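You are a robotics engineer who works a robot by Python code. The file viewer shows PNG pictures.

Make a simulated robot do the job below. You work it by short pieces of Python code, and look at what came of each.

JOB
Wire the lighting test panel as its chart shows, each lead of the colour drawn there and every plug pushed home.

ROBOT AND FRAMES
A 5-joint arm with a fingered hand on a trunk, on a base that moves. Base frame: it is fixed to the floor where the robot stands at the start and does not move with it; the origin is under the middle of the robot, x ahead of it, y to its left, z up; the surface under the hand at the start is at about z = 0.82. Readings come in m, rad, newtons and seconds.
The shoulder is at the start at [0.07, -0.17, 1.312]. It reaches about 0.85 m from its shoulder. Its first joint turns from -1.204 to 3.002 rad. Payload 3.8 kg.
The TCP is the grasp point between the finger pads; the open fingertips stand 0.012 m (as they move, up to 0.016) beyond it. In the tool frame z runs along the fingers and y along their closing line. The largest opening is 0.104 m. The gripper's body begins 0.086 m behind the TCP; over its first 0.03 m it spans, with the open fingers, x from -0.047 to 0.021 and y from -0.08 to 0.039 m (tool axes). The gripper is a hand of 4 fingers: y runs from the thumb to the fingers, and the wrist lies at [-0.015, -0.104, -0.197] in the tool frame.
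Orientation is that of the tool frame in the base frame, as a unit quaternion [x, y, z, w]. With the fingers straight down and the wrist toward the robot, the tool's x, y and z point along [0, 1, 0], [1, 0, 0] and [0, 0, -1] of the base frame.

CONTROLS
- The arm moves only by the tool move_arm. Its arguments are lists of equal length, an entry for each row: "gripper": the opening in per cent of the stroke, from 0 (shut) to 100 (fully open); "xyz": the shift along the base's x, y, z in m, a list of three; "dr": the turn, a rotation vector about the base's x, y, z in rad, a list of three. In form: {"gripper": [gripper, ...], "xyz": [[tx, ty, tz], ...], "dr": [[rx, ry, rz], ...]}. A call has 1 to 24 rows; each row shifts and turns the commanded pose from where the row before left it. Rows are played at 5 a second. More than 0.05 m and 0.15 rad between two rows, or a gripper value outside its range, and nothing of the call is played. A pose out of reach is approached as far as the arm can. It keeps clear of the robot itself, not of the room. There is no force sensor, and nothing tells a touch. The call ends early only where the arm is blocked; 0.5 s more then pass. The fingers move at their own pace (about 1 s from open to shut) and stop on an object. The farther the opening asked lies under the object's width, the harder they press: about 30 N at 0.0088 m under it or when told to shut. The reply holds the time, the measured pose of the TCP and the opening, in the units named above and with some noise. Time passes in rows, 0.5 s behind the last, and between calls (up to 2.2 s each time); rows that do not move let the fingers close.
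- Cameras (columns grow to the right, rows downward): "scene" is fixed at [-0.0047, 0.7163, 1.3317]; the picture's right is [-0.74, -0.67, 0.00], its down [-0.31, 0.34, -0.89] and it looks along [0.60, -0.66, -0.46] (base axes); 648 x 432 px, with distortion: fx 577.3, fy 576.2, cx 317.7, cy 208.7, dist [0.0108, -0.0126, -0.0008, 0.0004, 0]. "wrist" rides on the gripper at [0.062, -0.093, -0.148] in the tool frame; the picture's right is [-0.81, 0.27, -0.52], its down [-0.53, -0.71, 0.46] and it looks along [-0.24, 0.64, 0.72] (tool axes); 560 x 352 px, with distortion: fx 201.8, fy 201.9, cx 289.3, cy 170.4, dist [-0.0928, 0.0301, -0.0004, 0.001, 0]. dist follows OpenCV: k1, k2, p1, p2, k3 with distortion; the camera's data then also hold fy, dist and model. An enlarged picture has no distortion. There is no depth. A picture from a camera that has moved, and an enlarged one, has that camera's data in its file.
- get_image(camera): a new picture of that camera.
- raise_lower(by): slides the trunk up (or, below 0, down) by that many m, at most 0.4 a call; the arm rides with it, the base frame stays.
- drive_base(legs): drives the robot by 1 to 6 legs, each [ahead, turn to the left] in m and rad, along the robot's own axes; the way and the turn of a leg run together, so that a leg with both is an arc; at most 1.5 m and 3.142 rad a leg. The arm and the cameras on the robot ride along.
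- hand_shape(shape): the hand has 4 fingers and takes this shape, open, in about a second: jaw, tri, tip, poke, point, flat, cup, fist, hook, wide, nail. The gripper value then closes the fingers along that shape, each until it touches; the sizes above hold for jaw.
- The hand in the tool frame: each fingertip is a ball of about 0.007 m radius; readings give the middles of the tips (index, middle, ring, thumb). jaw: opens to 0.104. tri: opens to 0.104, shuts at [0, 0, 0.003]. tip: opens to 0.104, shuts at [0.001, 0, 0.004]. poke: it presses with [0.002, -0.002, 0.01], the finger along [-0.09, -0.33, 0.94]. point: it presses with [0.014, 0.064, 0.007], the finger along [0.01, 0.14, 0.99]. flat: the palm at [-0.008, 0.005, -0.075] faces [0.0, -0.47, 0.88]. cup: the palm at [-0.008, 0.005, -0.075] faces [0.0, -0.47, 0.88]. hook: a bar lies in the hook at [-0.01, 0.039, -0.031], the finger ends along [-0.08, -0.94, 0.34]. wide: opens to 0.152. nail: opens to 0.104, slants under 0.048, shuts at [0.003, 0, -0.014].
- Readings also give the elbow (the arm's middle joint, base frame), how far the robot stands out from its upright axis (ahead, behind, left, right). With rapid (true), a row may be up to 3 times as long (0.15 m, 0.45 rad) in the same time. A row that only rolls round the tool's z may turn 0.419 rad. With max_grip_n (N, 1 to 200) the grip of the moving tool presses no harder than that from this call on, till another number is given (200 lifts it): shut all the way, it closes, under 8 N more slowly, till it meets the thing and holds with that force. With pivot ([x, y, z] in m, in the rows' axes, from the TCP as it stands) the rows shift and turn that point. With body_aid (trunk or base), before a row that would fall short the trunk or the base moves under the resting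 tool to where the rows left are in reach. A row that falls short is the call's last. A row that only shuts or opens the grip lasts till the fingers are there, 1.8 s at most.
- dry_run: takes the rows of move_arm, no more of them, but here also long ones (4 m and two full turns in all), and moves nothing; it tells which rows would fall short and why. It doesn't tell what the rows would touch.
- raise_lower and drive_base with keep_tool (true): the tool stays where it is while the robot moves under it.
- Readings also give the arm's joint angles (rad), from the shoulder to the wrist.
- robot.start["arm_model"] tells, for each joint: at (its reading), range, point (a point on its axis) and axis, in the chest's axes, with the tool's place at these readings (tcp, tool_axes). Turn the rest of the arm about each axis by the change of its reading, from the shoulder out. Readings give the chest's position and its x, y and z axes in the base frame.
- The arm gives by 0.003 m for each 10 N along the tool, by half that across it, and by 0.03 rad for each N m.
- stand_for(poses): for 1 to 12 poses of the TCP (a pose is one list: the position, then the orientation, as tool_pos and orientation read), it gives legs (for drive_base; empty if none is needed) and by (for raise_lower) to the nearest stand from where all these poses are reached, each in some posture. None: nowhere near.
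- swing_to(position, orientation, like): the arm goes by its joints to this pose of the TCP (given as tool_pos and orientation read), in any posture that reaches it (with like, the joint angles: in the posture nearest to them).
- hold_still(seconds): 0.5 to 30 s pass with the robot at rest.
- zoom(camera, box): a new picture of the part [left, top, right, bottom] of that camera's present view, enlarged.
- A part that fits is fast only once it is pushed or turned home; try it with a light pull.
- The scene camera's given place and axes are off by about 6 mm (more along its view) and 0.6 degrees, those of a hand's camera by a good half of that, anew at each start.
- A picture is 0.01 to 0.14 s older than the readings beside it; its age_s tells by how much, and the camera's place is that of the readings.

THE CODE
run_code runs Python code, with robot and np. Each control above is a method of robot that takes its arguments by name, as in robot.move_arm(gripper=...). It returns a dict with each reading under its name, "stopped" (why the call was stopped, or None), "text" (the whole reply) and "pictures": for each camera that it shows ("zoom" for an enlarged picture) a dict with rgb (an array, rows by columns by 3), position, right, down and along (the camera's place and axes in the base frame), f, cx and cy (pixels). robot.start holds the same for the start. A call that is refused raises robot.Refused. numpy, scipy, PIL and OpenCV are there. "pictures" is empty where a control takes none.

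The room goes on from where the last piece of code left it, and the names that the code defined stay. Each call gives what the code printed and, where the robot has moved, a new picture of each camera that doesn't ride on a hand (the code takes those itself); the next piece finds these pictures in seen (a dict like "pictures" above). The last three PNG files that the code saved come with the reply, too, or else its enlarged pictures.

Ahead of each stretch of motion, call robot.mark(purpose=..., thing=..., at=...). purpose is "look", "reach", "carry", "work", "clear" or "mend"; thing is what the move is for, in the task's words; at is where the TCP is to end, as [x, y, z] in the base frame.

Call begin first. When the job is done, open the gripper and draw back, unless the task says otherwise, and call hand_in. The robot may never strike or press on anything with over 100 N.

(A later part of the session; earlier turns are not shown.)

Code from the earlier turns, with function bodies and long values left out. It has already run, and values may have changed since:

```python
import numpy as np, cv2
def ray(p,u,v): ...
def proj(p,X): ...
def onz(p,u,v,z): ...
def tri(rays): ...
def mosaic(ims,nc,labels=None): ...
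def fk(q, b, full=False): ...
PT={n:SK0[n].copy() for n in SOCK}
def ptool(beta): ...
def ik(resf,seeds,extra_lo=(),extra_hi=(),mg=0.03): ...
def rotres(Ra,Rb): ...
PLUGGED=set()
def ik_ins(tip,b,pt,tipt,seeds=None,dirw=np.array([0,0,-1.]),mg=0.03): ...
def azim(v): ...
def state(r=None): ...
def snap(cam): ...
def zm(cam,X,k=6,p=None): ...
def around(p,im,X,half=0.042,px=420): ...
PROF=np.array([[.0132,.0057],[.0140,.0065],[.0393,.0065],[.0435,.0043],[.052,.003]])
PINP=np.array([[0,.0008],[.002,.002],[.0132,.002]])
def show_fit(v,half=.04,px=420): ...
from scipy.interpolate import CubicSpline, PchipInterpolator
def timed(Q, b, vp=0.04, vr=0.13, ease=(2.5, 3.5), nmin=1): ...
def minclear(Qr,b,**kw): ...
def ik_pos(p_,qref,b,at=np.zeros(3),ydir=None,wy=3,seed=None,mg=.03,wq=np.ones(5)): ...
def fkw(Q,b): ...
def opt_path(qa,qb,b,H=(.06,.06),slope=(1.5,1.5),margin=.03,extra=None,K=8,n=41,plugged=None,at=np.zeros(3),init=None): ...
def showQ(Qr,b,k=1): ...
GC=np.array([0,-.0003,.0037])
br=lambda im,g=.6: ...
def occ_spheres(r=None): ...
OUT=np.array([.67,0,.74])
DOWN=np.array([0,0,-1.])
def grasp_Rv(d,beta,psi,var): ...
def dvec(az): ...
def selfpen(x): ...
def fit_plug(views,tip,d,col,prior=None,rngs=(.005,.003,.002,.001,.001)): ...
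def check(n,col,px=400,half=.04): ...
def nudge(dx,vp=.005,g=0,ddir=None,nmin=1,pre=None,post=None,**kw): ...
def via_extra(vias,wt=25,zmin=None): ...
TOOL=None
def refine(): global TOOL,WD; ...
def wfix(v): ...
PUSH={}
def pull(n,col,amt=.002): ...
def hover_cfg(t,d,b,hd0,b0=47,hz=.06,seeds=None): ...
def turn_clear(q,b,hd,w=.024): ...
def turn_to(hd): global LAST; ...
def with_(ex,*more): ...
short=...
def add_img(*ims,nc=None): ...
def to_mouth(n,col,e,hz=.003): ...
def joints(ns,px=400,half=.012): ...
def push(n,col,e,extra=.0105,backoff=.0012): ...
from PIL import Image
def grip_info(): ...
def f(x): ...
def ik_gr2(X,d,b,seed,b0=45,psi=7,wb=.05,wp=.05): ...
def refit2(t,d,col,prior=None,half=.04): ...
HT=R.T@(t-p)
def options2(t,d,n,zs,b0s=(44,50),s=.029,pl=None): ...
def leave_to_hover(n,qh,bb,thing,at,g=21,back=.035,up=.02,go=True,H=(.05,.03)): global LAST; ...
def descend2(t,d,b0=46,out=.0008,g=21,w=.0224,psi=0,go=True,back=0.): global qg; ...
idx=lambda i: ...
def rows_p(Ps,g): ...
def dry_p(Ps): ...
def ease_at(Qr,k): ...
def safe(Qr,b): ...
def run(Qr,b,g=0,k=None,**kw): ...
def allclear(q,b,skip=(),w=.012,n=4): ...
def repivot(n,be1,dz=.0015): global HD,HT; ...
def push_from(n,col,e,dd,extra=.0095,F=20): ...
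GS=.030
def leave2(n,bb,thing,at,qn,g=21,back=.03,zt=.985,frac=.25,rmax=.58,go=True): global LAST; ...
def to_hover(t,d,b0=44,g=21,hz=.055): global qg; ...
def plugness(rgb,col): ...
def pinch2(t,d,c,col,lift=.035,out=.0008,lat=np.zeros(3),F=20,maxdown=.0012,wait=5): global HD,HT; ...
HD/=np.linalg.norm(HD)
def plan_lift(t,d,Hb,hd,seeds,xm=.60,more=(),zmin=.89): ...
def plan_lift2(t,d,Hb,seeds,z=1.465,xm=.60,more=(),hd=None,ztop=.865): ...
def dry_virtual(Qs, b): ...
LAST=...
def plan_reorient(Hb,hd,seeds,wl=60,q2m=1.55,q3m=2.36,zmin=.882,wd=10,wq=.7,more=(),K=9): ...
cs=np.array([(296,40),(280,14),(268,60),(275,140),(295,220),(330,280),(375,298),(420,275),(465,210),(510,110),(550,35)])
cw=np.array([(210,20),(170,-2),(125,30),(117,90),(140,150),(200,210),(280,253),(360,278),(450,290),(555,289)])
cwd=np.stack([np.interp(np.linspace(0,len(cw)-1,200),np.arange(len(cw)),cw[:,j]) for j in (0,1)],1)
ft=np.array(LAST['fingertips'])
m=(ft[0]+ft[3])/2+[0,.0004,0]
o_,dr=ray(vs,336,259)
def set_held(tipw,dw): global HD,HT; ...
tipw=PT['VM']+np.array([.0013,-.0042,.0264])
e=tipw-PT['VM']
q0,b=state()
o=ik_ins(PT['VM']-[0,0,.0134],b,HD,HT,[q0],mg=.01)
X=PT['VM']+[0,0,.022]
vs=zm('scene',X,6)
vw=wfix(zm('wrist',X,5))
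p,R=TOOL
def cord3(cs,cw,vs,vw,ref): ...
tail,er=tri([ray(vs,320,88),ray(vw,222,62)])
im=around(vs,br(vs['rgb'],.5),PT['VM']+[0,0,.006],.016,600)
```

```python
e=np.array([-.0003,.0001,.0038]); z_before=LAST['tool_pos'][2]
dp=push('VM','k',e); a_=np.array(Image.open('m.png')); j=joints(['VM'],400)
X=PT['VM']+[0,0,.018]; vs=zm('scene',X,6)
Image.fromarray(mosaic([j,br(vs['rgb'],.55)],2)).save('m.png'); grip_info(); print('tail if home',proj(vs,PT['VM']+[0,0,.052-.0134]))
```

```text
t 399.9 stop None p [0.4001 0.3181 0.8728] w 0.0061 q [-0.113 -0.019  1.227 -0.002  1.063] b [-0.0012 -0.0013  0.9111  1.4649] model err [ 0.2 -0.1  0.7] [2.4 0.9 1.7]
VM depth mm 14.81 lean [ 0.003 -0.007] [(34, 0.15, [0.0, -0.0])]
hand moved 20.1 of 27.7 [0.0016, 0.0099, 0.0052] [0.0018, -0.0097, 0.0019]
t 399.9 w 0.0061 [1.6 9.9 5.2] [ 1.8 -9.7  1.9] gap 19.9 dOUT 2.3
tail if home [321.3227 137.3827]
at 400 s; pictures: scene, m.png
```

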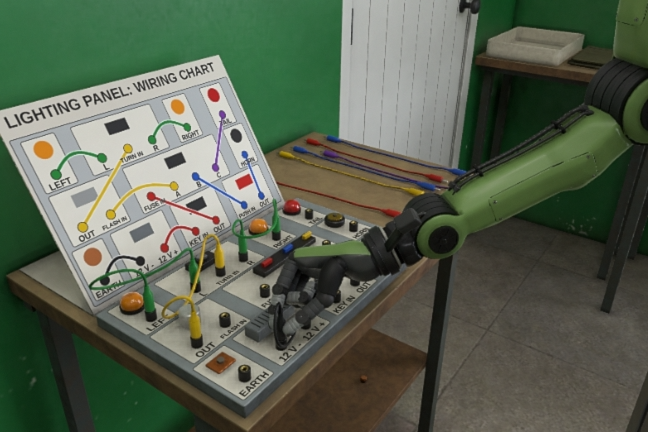

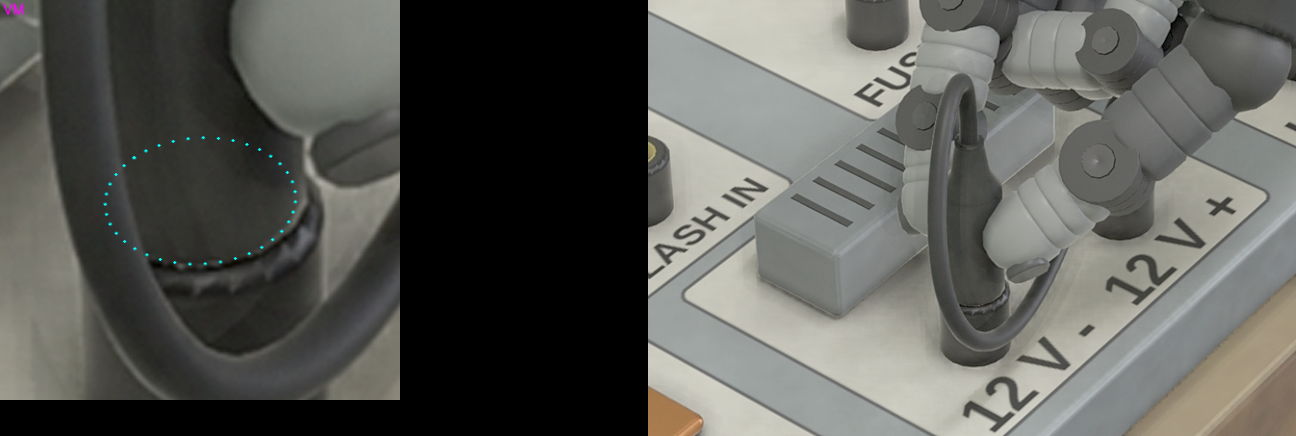

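```python
dp=pull('VM','k'); j=joints(['VM'],400); grip_info()
v=zm('scene',np.array([.46,.13,.85]),5)
Image.fromarray(mosaic([j,br(v['rgb'],.7)],2)).save('m.png')
```

```text
t 401.2 stop None p [0.3997 0.3188 0.8755] w 0.0053 q [-0.126 -0.021  1.267 -0.044  1.061] b [ 0.0004 -0.0003  0.9115  1.4658] model err [ 0.2  0.5 -1.3] [0.2 0.2 0.1]
VM depth mm 12.36 lean [-0.004  0.004] [(54, 0.24, [-0.0, 0.0])]
t 401.2 w 0.0053 [ 1.5 10.6  4.9] [ 0.5 -9.7  2.6] gap 20.5 dOUT 2.4
at 401 s; pictures: scene, m.png
```

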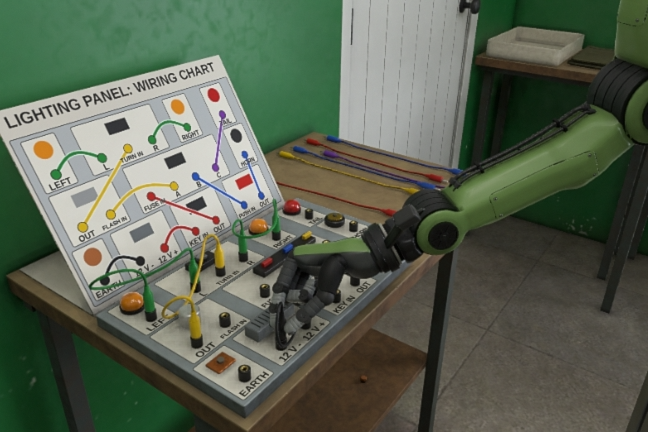

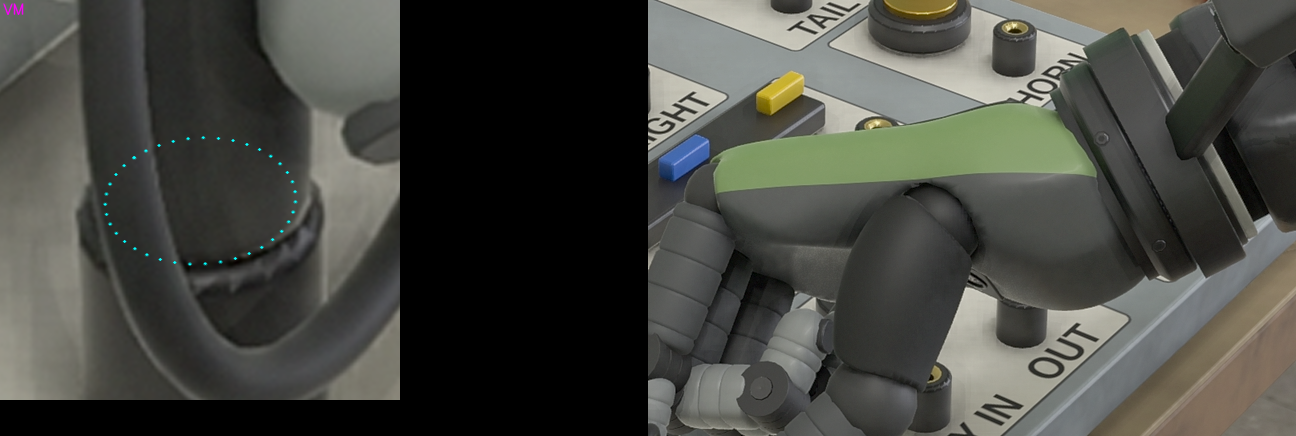

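```python
ims=[]
for n in ['VM','FOUT','LEFT','TURN']:
    v=zm('scene',PT[n],6); im=around(v,br(v['rgb'],.5),PT[n],.011,400); ims.append(im)
Image.fromarray(mosaic(ims,4)).save('m.png'); print(PUSH)
```

```text
{'LEFT': np.float64(0.007214880708653254), 'TURN': np.float64(0.006642741979515723), 'FOUT': np.float64(0.0062615424004769105), 'R': np.float64(0.009309512145265179), 'RIGHT': np.float64(0.005983077576765718), 'VM': np.float64(0.0076400218533069775)}
at 401 s; pictures: m.png
```

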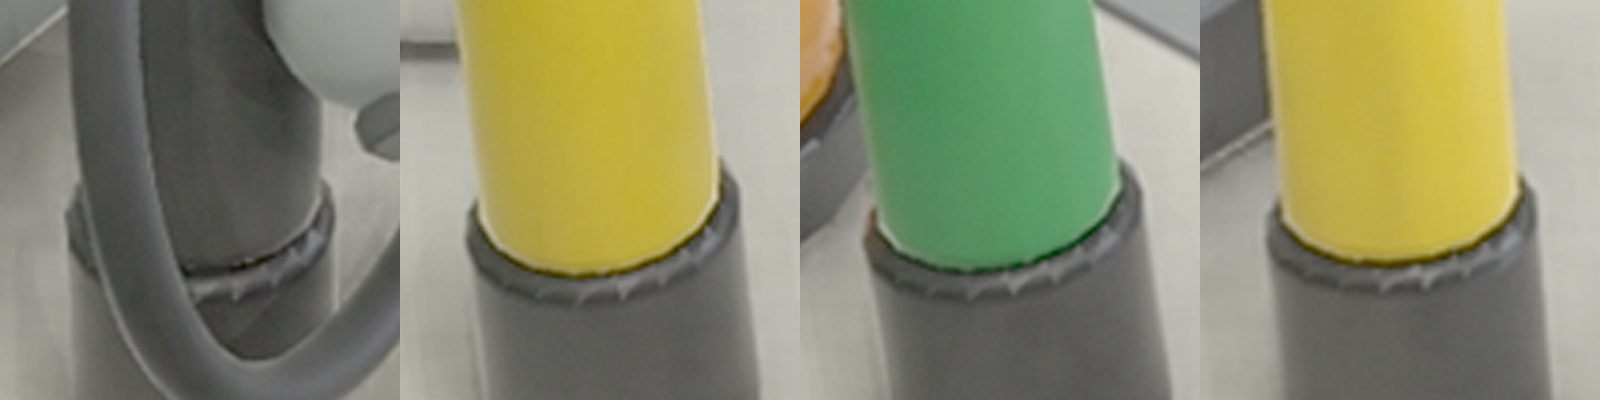

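```python
PLUGGED.add('VM')
v=zm('scene',np.array([.45,.2,.86]),3)
A=onz(v,368,165,.8475); B=onz(v,350,200,.8475); print(A,B,azim(A-B))
d=(A-B)/np.linalg.norm(A-B); t=B+d*.052; print(t)
for az in (275,285,295):
    print(az); options2(t,dvec(az),'EARTH',(1.465,1.42),b0s=(44,))
```

```text
[0.4774 0.136  0.8475] [0.4631 0.1662 0.8475] -64.57062803000981
[0.4854 0.1192 0.8475]
275
1.465 44 0.0 [-0.42  0.58  1.25 -1.64  1.45  1.81] [44. -0.] (-0.0065, 'B') | EARTH 0.0 [-0.53  0.71  1.07  0.39  1.78] 146 (0.0114, 'VM')
1.42 44 0.0 [-0.44  0.63  1.47 -1.8   1.4   1.73] [44. -0.] (-0.0065, 'B') | EARTH 0.0 [-0.6   0.81  1.33  0.22  1.84] 145 (0.0112, 'VM')
285
1.465 44 0.0 [-0.6   0.59  1.34 -1.55  1.52  1.93] [44. -0.] (-0.0063, 'B') | EARTH 0.0 [-0.57  0.74  0.87  0.64  1.78] 155 (0.0038, 'FOUT')
1.42 44 0.0 [-0.62  0.65  1.57 -1.71  1.46  1.83] [44. -0.] (-0.0063, 'B') | EARTH 0.0 [-0.66  0.87  1.17  0.47  1.84] 156 (0.0034, 'FOUT')
295
1.465 44 0.0 [-0.81  0.55  1.38 -1.42  1.65  2.13] [44. -0.] (0.0005, 'B') | EARTH 0.0 [-0.53  0.71  0.44  1.03  1.77] 165 (0.0024, 'FOUT')
1.42 44 0.0 [-0.84  0.66  1.63 -1.59  1.59  1.99] [44. -0.] (0.0005, 'B') | EARTH 0.0 [-0.7   0.87  0.9   0.81  1.81] 169 (0.0028, 'FOUT')
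at 401 s; pictures: 1695_zoom.png
```

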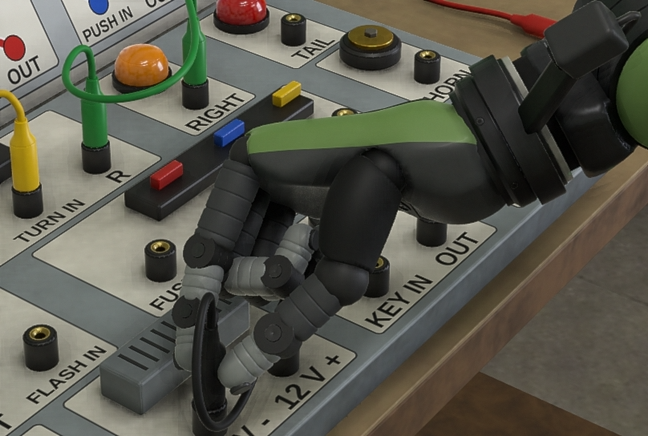

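```python
d=dvec(288); t=np.array([.478,.116,.8475]); q0,b=state(); b_=b.copy(); b_[3]=1.465
qg,qh,bb=hover_cfg(t,d,b_,1.75,b0=44,hz=.075,seeds=[np.array([-.5,.6,1.3,-1.6,1.45,1.85,.77,0])])
bq=bb.copy(); bq[2]=b[2]
print(leave_to_hover('VM',qh,bq,'loose black plug',t-d*GS,go=False),turn_clear(qh,b,bb[2]))
```

```text
grasp 0.0 [-0.677  0.573  1.387 -1.535  1.564  1.993] [44. -0.] (0.001, 'B', [0.003, 0.026, -0.011])
hover [-0.673  0.629  1.518 -1.903  1.376] [-15.5  -6.5   1. ]
[[ 0.4    0.315  0.882 -0.141 -0.016  1.288 -0.033  1.063]
 [ 0.404  0.251  0.95  -0.362  0.098  1.701 -0.187  1.096]
 [ 0.396  0.137  0.962 -0.567  0.348  2.07  -0.712  1.129]
 [ 0.389  0.025  0.954 -0.68   0.536  2.205 -1.14   1.155]
 [ 0.381 -0.088  0.953 -0.742  0.637  2.213 -1.519  1.188]
 [ 0.372 -0.196  0.958 -0.769  0.68   2.089 -1.802  1.232]
 [ 0.36  -0.298  0.953 -0.742  0.671  1.789 -1.942  1.306]
 [ 0.35  -0.344  0.928 -0.673  0.629  1.518 -1.903  1.376]]
23 every row is in reach (0, 20, (0.0427, 'VM', [0.0, -0.019, 0.003])) (0.0982, 'table', [0.066, -0.103, -0.16])
True (0.0612, 'button', [0.0, -0.019, 0.003])
at 401 s; pictures: scene
```

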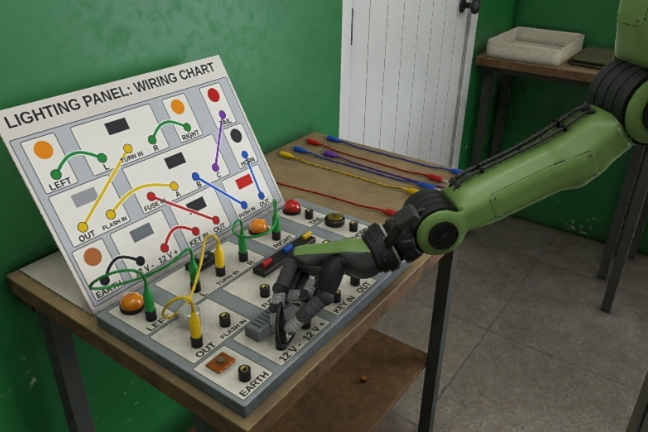

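```python
print(leave_to_hover('VM',qh,bq,'loose black plug',t-d*GS))
print(LAST['text'][-900:])
v=zm('scene',np.array([.46,.14,.85]),6); v2=zm('scene',np.array([.43,.25,.86]),3)
Image.fromarray(mosaic([br(v['rgb'],.6),br(v2['rgb'],.7)],2)).save('m.png')
```

```text
[[ 0.4    0.315  0.882 -0.141 -0.016  1.288 -0.033  1.063]
 [ 0.404  0.251  0.95  -0.362  0.098  1.701 -0.187  1.096]
 [ 0.396  0.137  0.962 -0.567  0.348  2.07  -0.712  1.129]
 [ 0.389  0.025  0.954 -0.68   0.536  2.205 -1.14   1.155]
 [ 0.381 -0.088  0.953 -0.742  0.637  2.213 -1.519  1.188]
 [ 0.372 -0.196  0.958 -0.769  0.68   2.089 -1.802  1.232]
 [ 0.36  -0.298  0.953 -0.742  0.671  1.789 -1.942  1.306]
 [ 0.35  -0.344  0.928 -0.673  0.629  1.518 -1.903  1.376]]
23 every row is in reach (0, 20, (0.0427, 'VM', [0.0, -0.019, 0.003])) (0.0982, 'table', [0.066, -0.103, -0.16])
t 402.7 stop None p [0.3994 0.3183 0.8767] w 0.0225 q [-0.129 -0.021  1.272 -0.045  1.061] b [ 0.0007 -0.0008  0.9112  1.4644] model err [-0.1  1.1  0.5] [ 0.3 -2.3  0.6]
t 407.6 stop None p [ 0.3503 -0.3441  0.9249] w 0.0224 q [-0.67   0.63   1.515 -1.904  1.377] b [ 0.0009 -0.0008  0.9112  1.4644] model err [-1.3  0.6 -1.7] [-0.2 -2.1 -1.4]
True
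time_s: 407.6
tool_pos: [0.3503, -0.3441, 0.9249]
orientation: [0.786, 0.334, -0.472, 0.218]
width: 0.0224
shape: tip
fingertips: [[-0.0007, 0.0187, 0.0035], [-0.008, -0.0037, -0.0472], [-0.0252, -0.0069, -0.0565], [-0.0008, -0.0188, 0.0032]]
joint angles: [-0.67, 0.63, 0.0, 1.515, 0.0, -1.904, 1.377]
elbow: [0.246, -0.2873, 1.2298]
joints allow a turn about the tool's z of: [0.0, 0.0]
trunk travel left (down, up): [-0.917, 0.023]
robot x, y, heading: [0.0014, 0.0024, 0.913]
stands out: [0.272, 0.272, 0.309, 0.536]
chest position: [0.0009, -0.0008, 1.4644]
chest axes: [[0.6128, 0.7903, -0.0001], [-0.7903, 0.6128, 0.0003], [0.0003, -0.0001, 1.0]]
at 408 s; pictures: scene, m.png
```

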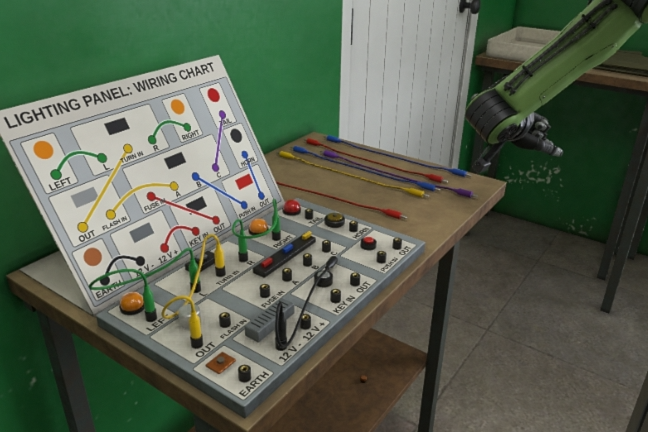

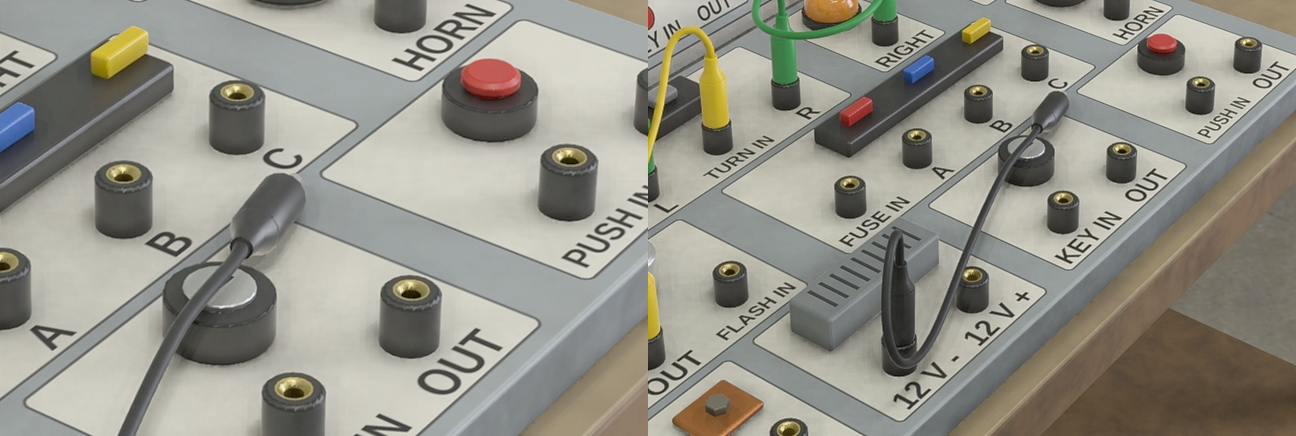

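```python
v=zm('scene',np.array([.465,.14,.85]),6); v['occ']=occ_spheres()
B=onz(v,*proj(v,onz(zm('scene',np.array([.46,.14,.85]),6),240,248,.853)),.853); print(B)
res=[]
for az in (275,285,295):
  for el in (0,-10):
    d0=dvec(az)*np.cos(np.radians(el))+[0,0,np.sin(np.radians(el))]; B=onz(v,*proj(v,B),.8475-d0[2]*.038); t0=B+d0*.052
    t2,d2,info=fit_plug([v],t0,d0,'k',lambda t,d:np.array([((t-d*.014)[2]-.8472)/.0003,(d[2]+.12)/.15]),rngs=(.003,.002,.001,.001)); print(az,el,t2,'az %.1f el %.1f'%(azim(d2)%360,np.degrees(np.arcsin(d2[2]))),info); res.append((t2,d2,show_fit(v,.04,300)))
Image.fromarray(mosaic([r[2] for r in res],3)).save('m.png')
```

```text
[0.4636 0.168  0.853 ]
275 0 [0.4853 0.1133 0.8469] az 288.9 el -1.1 [(82, 0.22, [-0.0, 0.0])]
275 -10 [0.4848 0.113  0.8469] az 288.2 el -1.2 [(79, 0.16, [-0.0, -0.0])]
285 0 [0.485  0.1132 0.8469] az 288.6 el -1.2 [(85, 0.16, [-0.0, 0.0])]
285 -10 [0.4852 0.1133 0.8469] az 288.9 el -1.1 [(80, 0.23, [-0.0, -0.0])]
295 0 [0.4856 0.1135 0.8469] az 289.4 el -1.3 [(85, 0.22, [0.0, 0.0])]
295 -10 [0.4833 0.1246 0.8438] az 296.5 el -13.8 [(107, 0.11, [-0.0, 0.0])]
at 408 s; pictures: m.png
```

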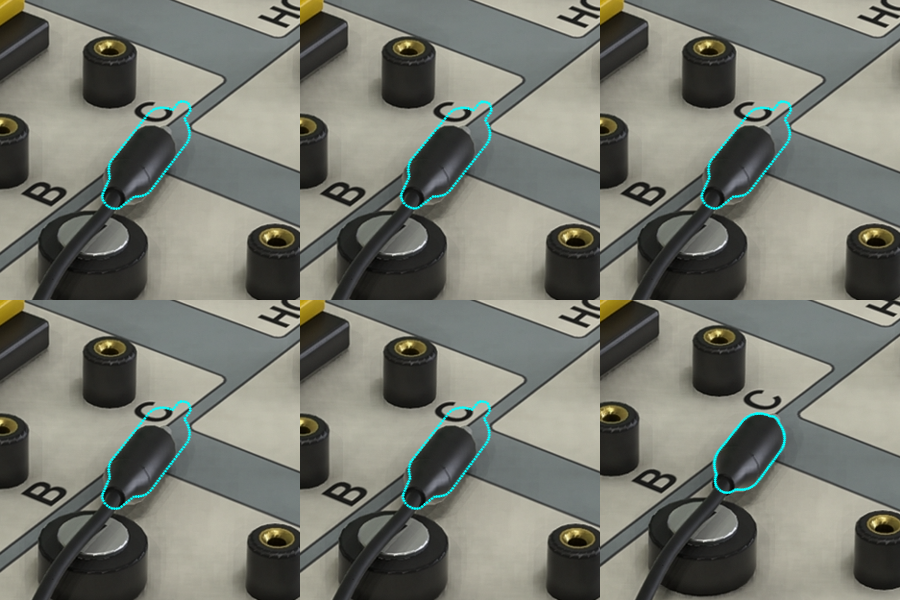

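```python
t,d=res[-1][:2]; q0,b=state()
for z in (1.465,1.42,1.38):
  for b0 in (42,47):
    for hd in (1.6,1.75,1.9,2.05):
        bb=b.copy(); bb[2]=hd; bb[3]=z; X=t-d*.029+[0,0,.001]
        q=ik_gr2(X,d,bb,np.array([-.6,.6,1.4,-1.6,1.5]),b0,0,wb=.12,wp=.02) if False else None
        def f(x):
            p,R=fk(x[:5],bb); return np.r_[(p+R@GC-X)*1000,rotres(R,grasp_Rv(d,x[5],x[6],1))*200,(x[5]-np.radians(b0))/.1,x[6]/.1]
        o=ik(f,[np.array([-.6,.6,1.4,-1.6,1.5,.77,0])],[.3,-.6],[1.3,.6],mg=.05)
        if b0==42: print(z,hd,round(o.cost,1),o.x[:5].round(2),np.degrees(o.x[5:]).round(1),[(a,n) for a,n,_ in allclear(o.x[:5],bb,[],.021,4)])
```

```text
1.465 1.6 3.0 [-0.58  0.64  1.62 -1.27  1.17] [ 48.4 -12.5] [(0.0005, 'panel'), (0.0027, 'B'), (0.0144, 'key'), (0.019, 'KOUT')]
1.465 1.75 1.6 [-0.71  0.67  1.61 -1.27  1.37] [45.4 -9.7] [(0.0013, 'panel'), (0.0033, 'B'), (0.0142, 'key'), (0.0173, 'KOUT')]
1.465 1.9 0.7 [-0.82  0.66  1.58 -1.28  1.56] [43.2 -6.5] [(0.0022, 'panel'), (0.0038, 'B'), (0.0143, 'key'), (0.0151, 'KOUT')]
1.465 2.05 0.1 [-0.91  0.63  1.54 -1.27  1.73] [41.9 -3. ] [(0.0032, 'panel'), (0.0039, 'B'), (0.013, 'KOUT'), (0.0146, 'key')]
1.42 1.6 1.7 [-0.65  0.72  1.8  -1.42  1.26] [46.6 -9.3] [(0.0014, 'panel'), (0.0032, 'B'), (0.0145, 'key'), (0.0174, 'KOUT')]
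1.42 1.75 0.6 [-0.79  0.75  1.79 -1.43  1.48] [43.8 -5.8] [(0.0024, 'panel'), (0.0038, 'B'), (0.0145, 'key'), (0.015, 'KOUT')]
1.42 1.9 0.1 [-0.92  0.74  1.76 -1.44  1.68] [42.2 -1.8] [(0.0036, 'panel'), (0.0039, 'B'), (0.0125, 'KOUT'), (0.0148, 'key')]
1.42 2.05 0.1 [-1.03  0.7   1.73 -1.41  1.88] [42.3  2. ] [(0.0039, 'panel'), (0.0042, 'B'), (0.0107, 'KOUT'), (0.0155, 'key')]
1.38 1.6 0.7 [-0.71  0.79  1.94 -1.56  1.33] [44.9 -6. ] [(0.0024, 'panel'), (0.0037, 'B'), (0.0147, 'key'), (0.0154, 'KOUT')]
1.38 1.75 0.0 [-0.86  0.82  1.93 -1.58  1.57] [42.5 -1.5] [(0.0036, 'panel'), (0.0039, 'B'), (0.0125, 'KOUT'), (0.0149, 'key')]
1.38 1.9 0.2 [-1.    0.81  1.91 -1.58  1.81] [41.8  3.3] [(0.0035, 'panel'), (0.0043, 'B'), (0.01, 'KOUT'), (0.0156, 'key')]
1.38 2.05 0.9 [-1.1   0.76  1.87 -1.57  1.99] [41.4  7.6] [(0.0022, 'panel'), (0.005, 'B'), (0.0078, 'KOUT'), (0.0162, 'key')]
at 408 s; pictures: none, as the robot has not moved
```

```python
GS=.029; q0,b=state(); bb=b.copy(); bb[2]=1.78; print(turn_clear(q0,b,1.78))
robot.mark(purpose='reach',thing='loose black plug',at=[float(x) for x in t-d*GS])
turn_to(1.78); q0,b=state()
qg=ik_gr2(t-d*GS+[0,0,.001],d,b,np.array([-.73,.67,1.6,-1.27,1.4]),44,-8,wb=.1,wp=.1); pg,Rg=fk(qg,b)
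qh=ik_pos(pg+[0,0,.045]-Rg[:,2]*.005,qg,b,ydir=Rg[:,1],wy=4,mg=.05)
Q=opt_path(q0,qh,b,H=(0,.03),slope=(1,1.0),margin=.04,extra=with_(short,lambda t,Q,p,R:selfpen(Q)*60)); Qr=timed(Q,b,.04,.145,(2,3)); mc=minclear(Qr,b,w=.024); showQ(Qr,b,2); print(len(Qr),mc)
if mc[2][0]>.012 and run(Qr,b,21):
    t2,d2=refit2(t,d,'k',None,.045)
```

```text
(0.06, 'button', [0.0, -0.019, 0.003])
t 410.3 stop None p [0.49   0.0519 0.9264] w 0.0224 q [-0.672  0.632  1.517 -1.906  1.379] b [ 0.001  -0.001   1.7914  1.4644] model err [-0.2  1.7 -1.2] [-0.2  3.1  0.1]
grasp 0.02 [-0.736  0.668  1.602 -1.284  1.418] [44.3 -9. ]
[[ 0.489  0.057  0.928 -0.679  0.64   1.544 -1.898  1.375]
 [ 0.483  0.104  0.932 -0.723  0.694  1.705 -1.816  1.356]
 [ 0.473  0.143  0.915 -0.75   0.722  1.764 -1.626  1.356]
 [ 0.47   0.154  0.904 -0.758  0.723  1.758 -1.532  1.36 ]]
8 (7, 8, (0.0378, 'B', [0.001, 0.018, 0.004]))
in reach with offset [0, 0, 0] 8
t 412.4 stop None p [0.4695 0.1528 0.9036] w 0.0224 q [-0.764  0.724  1.763 -1.532  1.363] b [ 0.0009 -0.0006  1.7905  1.4644] model err [ 0.1  0.2 -0.9] [-1.3 -2.   0.1]
refine ['B', 'KOUT', 'C', 'A', 'KIN', 'PIN', 'FUSE'] cost 1.1 tool-reading mm [-0.5 -0.5  0.9]
moved mm [ 2.3 -2.5 -2.3] grip pt [ 2.2 -2.6 -2.1] [ 0.4388 -0.8647 -0.2444] [(109, 0.13, [0.0, -0.0]), (81, 0.08, [-0.1, -0.2])]
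at 412 s; pictures: scene, m.png
```

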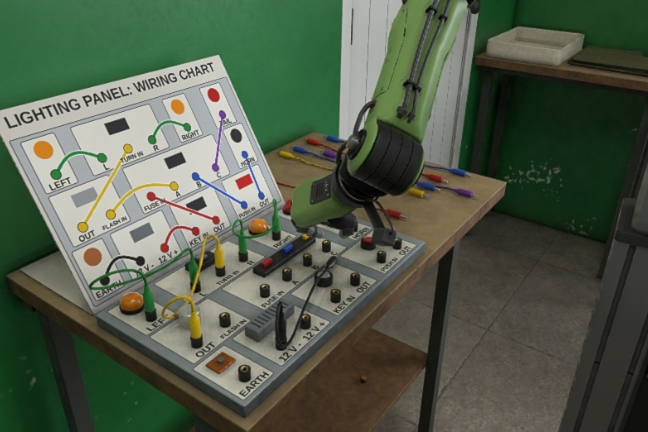

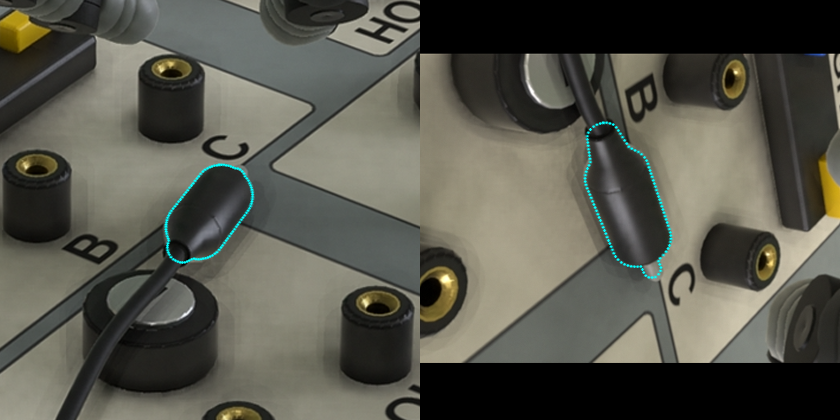

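```python
t,d=t2+np.array([-.0003,.0003,.0005]),d2
descend2(t,d,44,out=.0018,g=21,psi=-8,go=False); print(allclear(qg,state()[1],[],.0224,4))
if allclear(qg,state()[1],[],.0224,4)[0][0]>-.0003:
    c=descend2(t,d,44,out=.0018,g=21,psi=-8)
```

```text
grasp 0.14 [-0.774  0.684  1.611 -1.222  1.475] [46.8 -8.3]
every row is in reach [(0.0084, 'B'), (0.0025, 'B'), (0.0007, 'B'), (-0.0002, 'B')]
[(-0.0002, 'B', [0.003, 0.025, -0.011]), (0.0003, 'panel', [0.001, 0.018, 0.004]), (0.0176, 'key', [0.004, 0.026, -0.018]), (0.0185, 'KOUT', [0.0, -0.027, -0.017])]
grasp 0.14 [-0.774  0.684  1.611 -1.222  1.475] [46.8 -8.3]
every row is in reach [(0.0084, 'B'), (0.0025, 'B'), (0.0007, 'B'), (-0.0002, 'B')]
t 413.9 stop None p [0.4727 0.1498 0.8548] w 0.0225 q [-0.778  0.686  1.618 -1.225  1.48 ] b [ 0.0005 -0.0006  1.7905  1.4645] model err [ 0.9  0.1 -0.2] [-0.9 -0.   1.3]
refine ['KOUT', 'A', 'KIN', 'PIN', 'FUSE', 'POUT', 'VP'] cost 1.3 tool-reading mm [-1.3 -0.5  0.1]
plug - GC: along 1.0 y 1.3 out 2.3 dir in tool [-0.73   0.001  0.683] w 0.0225 [[-0.0007, 0.0187, 0.0035], [-0.0008, -0.0188, 0.0032]]
at 414 s; pictures: scene, m.png
```

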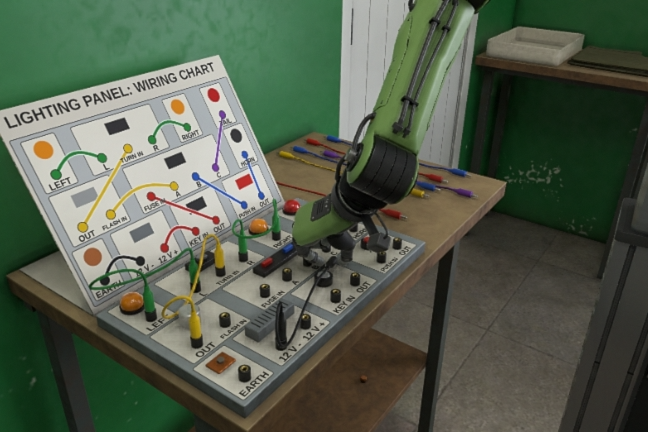

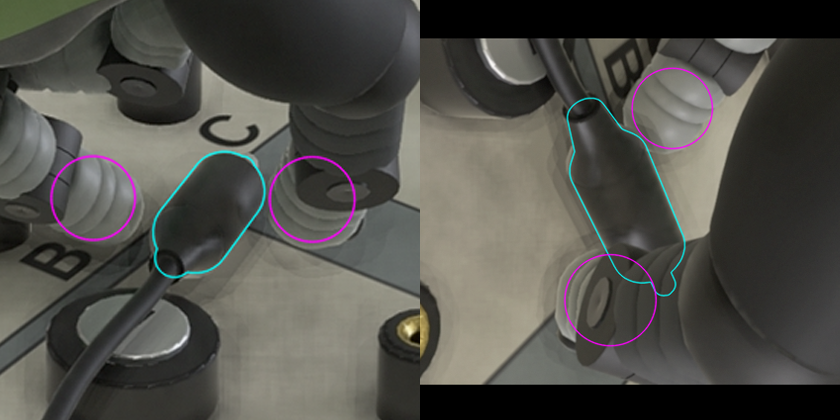

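```python
robot.mark(purpose='carry',thing='second black plug to socket EARTH',at=[.394,.392,.9])
V=pinch2(t,d,c,'k',lift=.04,out=.0016,lat=np.array([-.006,.012,0]),F=20,wait=6)
```

```text
t 416.2 stop None p [0.4728 0.1497 0.8544] w 0.01 q [-0.777  0.686  1.614 -1.223  1.48 ] b [ 0.0007 -0.001   1.7905  1.4644] model err [-0.2  0.7 -0. ] [-0.5  0.9  2.2]
t 416.2 w 0.0100 [ 0.8 10.6  4.6] [ -0.2 -12.1   2.6] gap 22.8 dOUT 2.1
t 417.6 stop None p [0.4663 0.163  0.8938] w 0.0105 q [-0.85   0.766  1.791 -1.333  1.463] b [ 0.0009 -0.0007  1.7905  1.4644] model err [ 0.5  0.8 -0.8] [ 1.1  1.2 -0.7]
t 417.6 w 0.0105 [ 0.8 10.6  4.6] [ -0.2 -12.1   2.6] gap 22.8 dOUT 2.1
refine ['KOUT', 'A', 'KIN', 'PIN', 'FUSE', 'VP', 'POUT'] cost 48.4 tool-reading mm [-0.9 -1.3  0.4]
held [-0.0198  0.0008  0.0236] [-0.7516  0.0291  0.659 ] beta 48.8 out 1.8 s 28.4 y 0.7 [(56, 0.12, [-0.9, -0.0]), (32, 0.22, [-0.0, 0.0])]
   out_GC 1.9
at 418 s; pictures: scene, m.png
```

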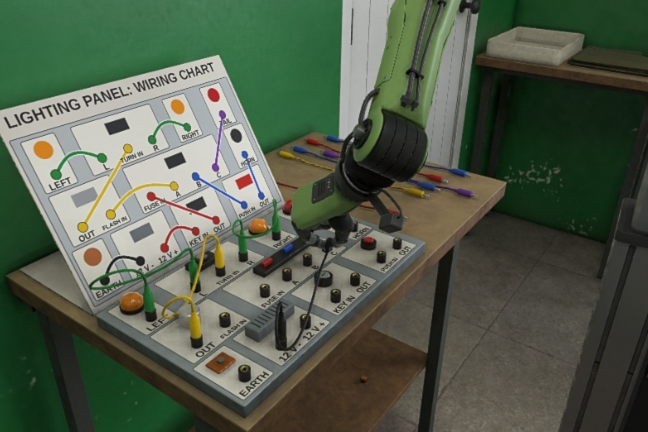

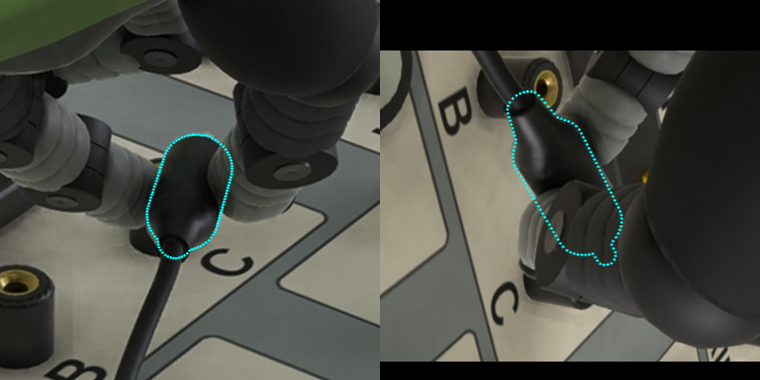

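```python
q0,b=state()
for hd in (1.6,1.7,1.79):
    bb=b.copy(); bb[2]=hd
    for be in (49,54):
        h=ptool(np.radians(be)); o=ik_ins(PT['EARTH']-[0,0,.0134],bb,h,GC+h*.0284,[np.array([-.5,.7,1.1,.3,1.8])],mg=.05); print(hd,be,round(o.cost,2),o.x.round(2),round(azim(fk(o.x,bb)[1][:,2])),allclear(o.x,bb,['EARTH'],n=3))
```

```text
1.6 49 0.0 [-0.37  0.56  1.2   0.16  1.71] 129 [(0.0047, 'VM', [0.0, -0.03, -0.057]), (0.0175, 'batt', [-0.026, -0.002, -0.043]), (0.0194, 'plate', [0.001, 0.012, 0.004])]
1.6 54 0.0 [-0.34  0.54  1.1   0.3   1.74] 129 [(-0.0002, 'VM', [0.0, -0.03, -0.057]), (0.0131, 'batt', [-0.026, -0.002, -0.043]), (0.018, 'plate', [-0.028, 0.025, -0.037])]
1.7 49 0.0 [-0.44  0.63  1.11  0.32  1.77] 137 [(0.0054, 'VM', [0.0, -0.03, -0.049]), (0.0181, 'FOUT', [-0.01, 0.032, -0.062]), (0.0194, 'batt', [-0.026, -0.002, -0.043])]
1.7 54 0.0 [-0.4   0.61  1.    0.46  1.8 ] 136 [(0.002, 'VM', [0.0, -0.03, -0.049]), (0.0151, 'batt', [-0.026, -0.002, -0.043]), (0.0163, 'plate', [-0.028, 0.025, -0.037])]
1.79 49 0.0 [-0.48  0.68  0.99  0.48  1.8 ] 143 [(0.0075, 'VM', [0.0, -0.03, -0.049]), (0.0129, 'FOUT', [-0.028, 0.026, -0.058]), (0.0197, 'plate', [-0.028, 0.025, -0.037])]
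1.79 54 0.0 [-0.43  0.65  0.88  0.62  1.83] 142 [(0.0048, 'VM', [0.0, -0.03, -0.049]), (0.0111, 'FOUT', [-0.01, 0.032, -0.062]), (0.0155, 'plate', [-0.028, 0.025, -0.037])]
at 418 s; pictures: none, as the robot has not moved
```

```python
q0,b=state(); h=ptool(np.radians(51)); q1=ik_ins(PT['EARTH']+[0,0,.032],b,HD,HT,[np.array([-.5,.7,1.1,.3,1.8])],mg=.05).x; print(q1,allclear(q1,b,['EARTH'],n=3))
Q=opt_path(q0,q1,b,H=(.05,.04),slope=(1,1),margin=.035,extra=via_extra([(.6,np.array([.44,.315,.955]))],20))
Qr=timed(Q,b,[.025,.03,.03,.02],.13,(2,3.5)); pp,Rr,_=fkw(Qr,b); tip=pp+Rr@HT; tl=pp+Rr@(HT-HD*.052)
print(np.c_[tip,np.linalg.norm(tl-PT['VM']-[0,0,.04],axis=1),Qr,Rr@HD].round(2)[::2],len(Qr),minclear(Qr,b)); ok=safe(Qr,b) is not None
```

```text
[-0.6135  0.8248  1.1733  0.4536  1.9074] [(0.0285, 'FOUT', [-0.028, 0.025, -0.037]), (0.0401, 'VM', [0.0, -0.022, -0.017]), (0.0627, 'plate', [0.001, 0.012, 0.004])]
[[ 0.48  0.14  0.88  0.15 -0.85  0.77  1.79 -1.33  1.46  0.56 -0.81 -0.18]
 [ 0.49  0.16  0.9   0.14 -0.92  0.86  1.86 -1.26  1.49  0.64 -0.73 -0.22]
 [ 0.49  0.2   0.92  0.11 -1.05  1.05  1.93 -1.08  1.54  0.78 -0.55 -0.3 ]
 [ 0.48  0.26  0.92  0.08 -1.11  1.24  1.9  -0.82  1.6   0.83 -0.37 -0.42]
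 [ 0.46  0.31  0.92  0.06 -1.09  1.35  1.78 -0.47  1.69  0.77 -0.24 -0.59]
 [ 0.45  0.35  0.92  0.07 -1.    1.28  1.65 -0.19  1.76  0.61 -0.2  -0.77]
 [ 0.43  0.37  0.91  0.08 -0.88  1.16  1.52  0.04  1.81  0.42 -0.16 -0.89]
 [ 0.41  0.38  0.9   0.08 -0.76  1.    1.37  0.23  1.85  0.23 -0.1  -0.97]
 [ 0.4   0.39  0.89  0.08 -0.65  0.87  1.23  0.4   1.89  0.06 -0.03 -1.  ]
 [ 0.39  0.39  0.89  0.08 -0.61  0.82  1.17  0.45  1.91  0.   -0.   -1.  ]] 19 (18, 19, (0.0285, 'FOUT', [-0.028, 0.025, -0.037]))
in reach with offset [0, 0, 0] 19
at 418 s; pictures: scene
```

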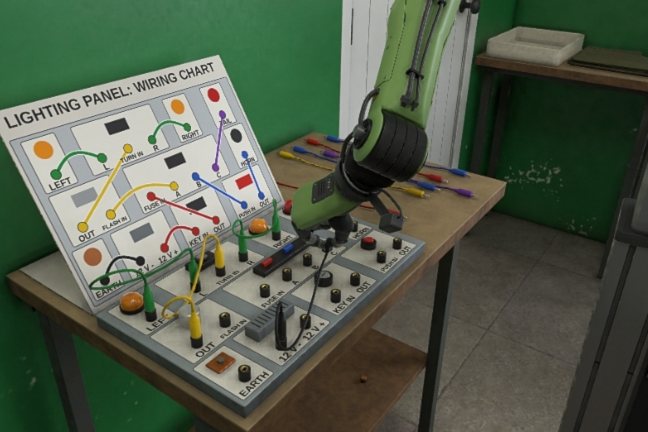

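```python
Q=opt_path(q0,q1,b,H=(.05,.04),slope=(1,1),margin=.035,K=9,extra=with_(via_extra([(.35,np.array([.415,.235,.965])),(.62,np.array([.388,.325,.985]))],60),lambda t,Q,p,R:np.maximum(0,-1.09-Q[:,0])*60))
Qr=timed(Q,b,[.025,.03,.03,.02],.13,(2,3.5)); pp,Rr,_=fkw(Qr,b); tip=pp+Rr@HT; tl=pp+Rr@(HT-HD*.052)
print(np.c_[tl,np.linalg.norm(tl-PT['VM']-[0,0,.04],axis=1),Qr,Rr@HD,np.degrees(np.arctan2(Rr[:,1,1],Rr[:,0,1]))].round(2)[::2],len(Qr),minclear(Qr,b)); ok=safe(Qr,b) is not None
```

```text
[[ 0.45  0.18  0.89  0.15 -0.85  0.77  1.79 -1.33  1.46  0.56 -0.81 -0.18 34.4 ]
 [ 0.44  0.19  0.91  0.14 -0.91  0.83  1.89 -1.31  1.48  0.63 -0.75 -0.22 40.01]
 [ 0.41  0.22  0.95  0.12 -1.02  0.99  2.05 -1.24  1.52  0.75 -0.6  -0.29 52.31]
 [ 0.39  0.26  0.98  0.1  -1.08  1.18  2.14 -1.16  1.56  0.83 -0.42 -0.36 64.77]
 [ 0.37  0.31  0.99  0.1  -1.06  1.31  2.11 -0.98  1.61  0.84 -0.28 -0.46 73.66]
 [ 0.37  0.36  0.97  0.09 -0.99  1.28  1.94 -0.64  1.69  0.72 -0.23 -0.65 74.39]
 [ 0.37  0.37  0.96  0.09 -0.9   1.16  1.75 -0.33  1.75  0.54 -0.21 -0.81 70.88]
 [ 0.38  0.38  0.95  0.08 -0.81  1.03  1.55 -0.03  1.81  0.34 -0.16 -0.93 66.72]
 [ 0.39  0.39  0.94  0.08 -0.7   0.91  1.33  0.26  1.87  0.13 -0.07 -0.99 62.44]
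 [ 0.39  0.39  0.94  0.08 -0.62  0.83  1.19  0.43  1.9   0.01 -0.01 -1.   60.  ]] 20 (19, 20, (0.0285, 'FOUT', [-0.028, 0.025, -0.037]))
in reach with offset [0, 0, 0] 20
at 418 s; pictures: scene
```

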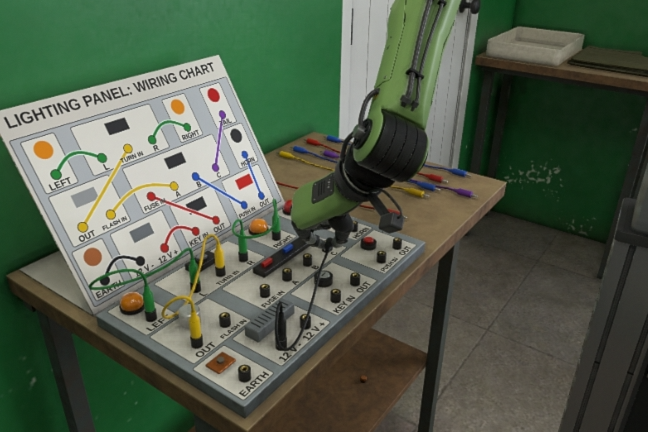

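```python
if run(Qr,b,0):
    grip_info(); e=check('EARTH','k')
    a_=np.array(Image.open('m.png')); v=zm('scene',np.array([.39,.36,.87]),3); Image.fromarray(mosaic([a_,br(v['rgb'],.65)],2)).save('m.png')
```

```text
in reach with offset [0, 0, 0] 20
t 422.2 stop None p [0.3997 0.3893 0.9183] w 0.0088 q [-0.618  0.831  1.173  0.45   1.908] b [ 0.0009 -0.0007  1.7905  1.464 ] model err [-1.1  1.4  1.4] [-0.3  0.8  0.5]
t 422.2 w 0.0088 [ 1.2 10.2  4.2] [ -0.6 -12.5   3.4] gap 22.8 dOUT 1.8
refine [] cost 0.2 tool-reading mm [-0.3 -0.4 -0.2]
held [-0.0226 -0.0003  0.0222] [-0.8161 -0.0085  0.5779] beta 54.7 out 1.8 s 29.3 y 1.1 [(87, 0.1, [-0.5, 0.7]), (51, 0.19, [0.1, -0.3])]
tip-EARTH [ 3.7 -2.1 31. ] dir [ 0.076 -0.089 -0.993] tips [0.0012, 0.0102, 0.0042] [-0.0006, -0.0125, 0.0034]
at 422 s; pictures: scene, m.png
```

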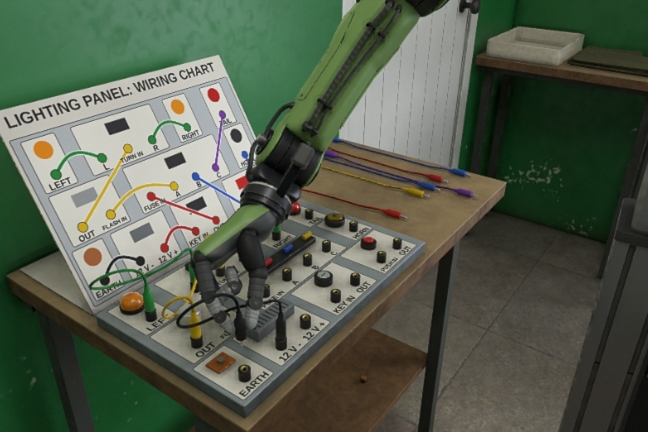

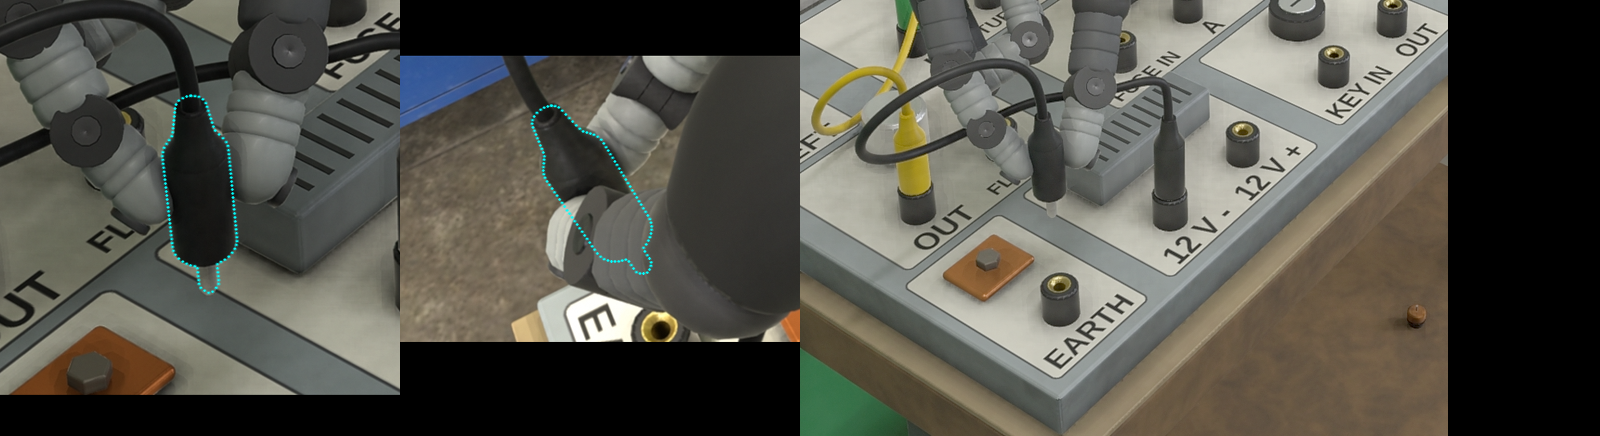

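```python
q0,b=state(); o=ik_ins(PT['EARTH']-[0,0,.0134],b,HD,HT,[q0],mg=.01); print(o.x,allclear(o.x,b,['EARTH']))
e=to_mouth('EARTH','k',e); a_=np.array(Image.open('m.png')); dd=TOOL[1]@HD
if np.hypot(*e[:2])<.0026 and np.hypot(*dd[:2])<.06:
    dp=push('EARTH','k',e); add_img(a_); add_img(joints(['EARTH'],380))
```

```text
[-0.4182  0.6482  0.8484  0.6521  1.83  ] [(0.0043, 'VM', [0.0, -0.03, -0.049]), (0.0106, 'FOUT', [-0.01, 0.032, -0.062]), (0.0162, 'plate', [-0.028, 0.025, -0.037]), (0.0167, 'batt', [-0.026, -0.002, -0.043])]
t 423.7 stop None p [0.3973 0.388  0.8897] w 0.0088 q [-0.478  0.696  0.942  0.625  1.852] b [ 0.0009 -0.0006  1.7905  1.464 ] model err [-0.3  0.6  0.4] [-0.4  0.2  1.1]
refine [] cost 0.1 tool-reading mm [-0.3  0.1 -0.6]
held [-0.0227 -0.0004  0.0209] [-0.8307 -0.0106  0.5566] beta 56.2 out 1.4 s 28.6 y 1.1 [(87, 0.12, [-0.7, 0.6]), (42, 0.21, [0.1, -0.2])]
tip-EARTH [ 0.4 -0.6  3.1] dir [ 0.027 -0.023 -0.999] tips [0.0012, 0.0102, 0.0042] [-0.0006, -0.0125, 0.0034]
t 425.8 stop None p [0.3958 0.3849 0.8646] w 0.0 q [-0.384  0.62   0.782  0.688  1.822] b [-0.0004 -0.0021  1.79    1.4655] model err [ 0.3  0.7 -0.5] [ 0.9  0.3 -1.2]
EARTH depth mm 8.22 lean [0.027 0.052] [(38, 0.17, [0.0, -0.0])]
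hand moved 24.8 of 27.0 [0.0026, 0.004, 0.0035] [0.0036, -0.0049, 0.004]
at 427 s; pictures: scene, m.png
```

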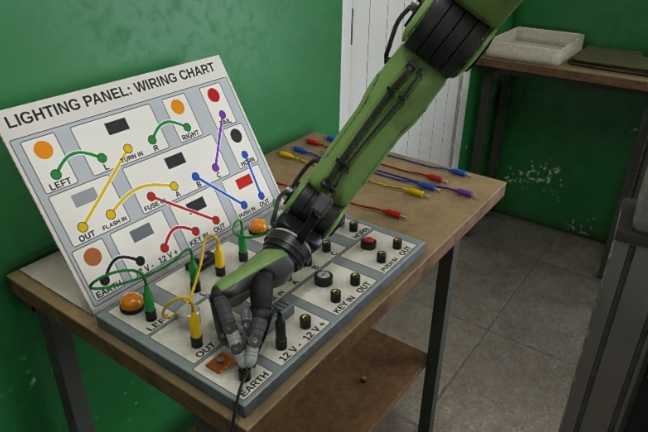

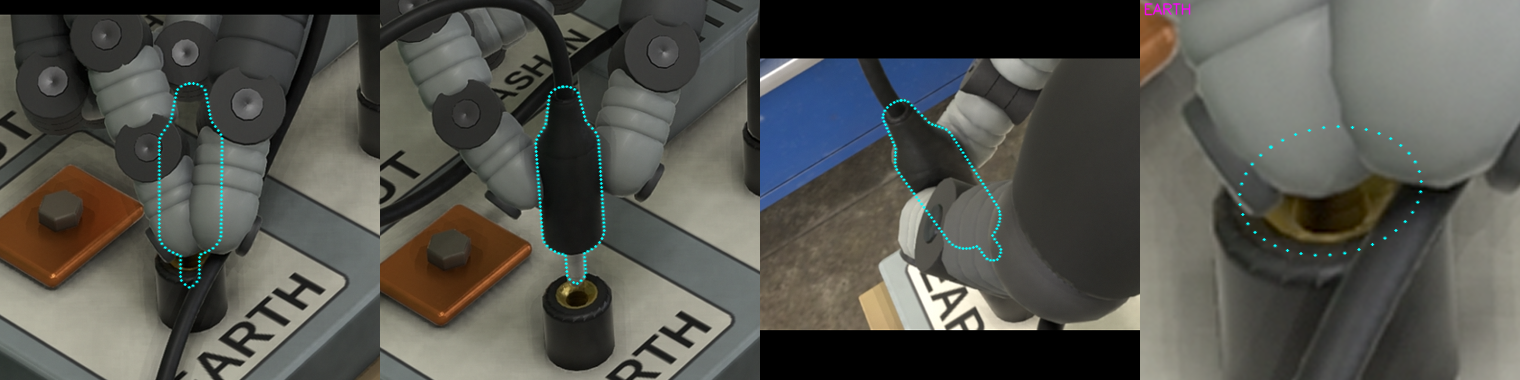

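```python
s=snap('scene'); w=snap('wrist'); v=zm('scene',np.array([.38,.38,.84]),3); 
print(LAST['text'])
Image.fromarray(mosaic([br(v['rgb'],.65),br(w['rgb'],.7)],2)).save('m.png')
```

```text
time_s: 425.8
tool_pos: [0.3958, 0.3849, 0.8646]
orientation: [0.292, 0.835, 0.157, -0.439]
width: 0.0
shape: tip
fingertips: [[0.0026, 0.004, 0.0035], [-0.009, -0.004, -0.0498], [-0.0254, -0.007, -0.0575], [0.0036, -0.0049, 0.004]]
joint angles: [-0.384, 0.62, 0.0, 0.782, 0.0, 0.688, 1.822]
elbow: [0.3626, 0.0764, 1.196]
joints allow a turn about the tool's z of: [0.0, 0.0]
trunk travel left (down, up): [-0.917, 0.023]
robot x, y, heading: [0.0013, 0.0009, 1.79]
stands out: [0.308, 0.272, 0.309, 0.557]
chest position: [-0.0004, -0.0021, 1.4655]
chest axes: [[-0.2175, 0.9761, 0.0012], [-0.9761, -0.2175, -0.0005], [-0.0003, -0.0013, 1.0]]
at 429 s; pictures: m.png
```

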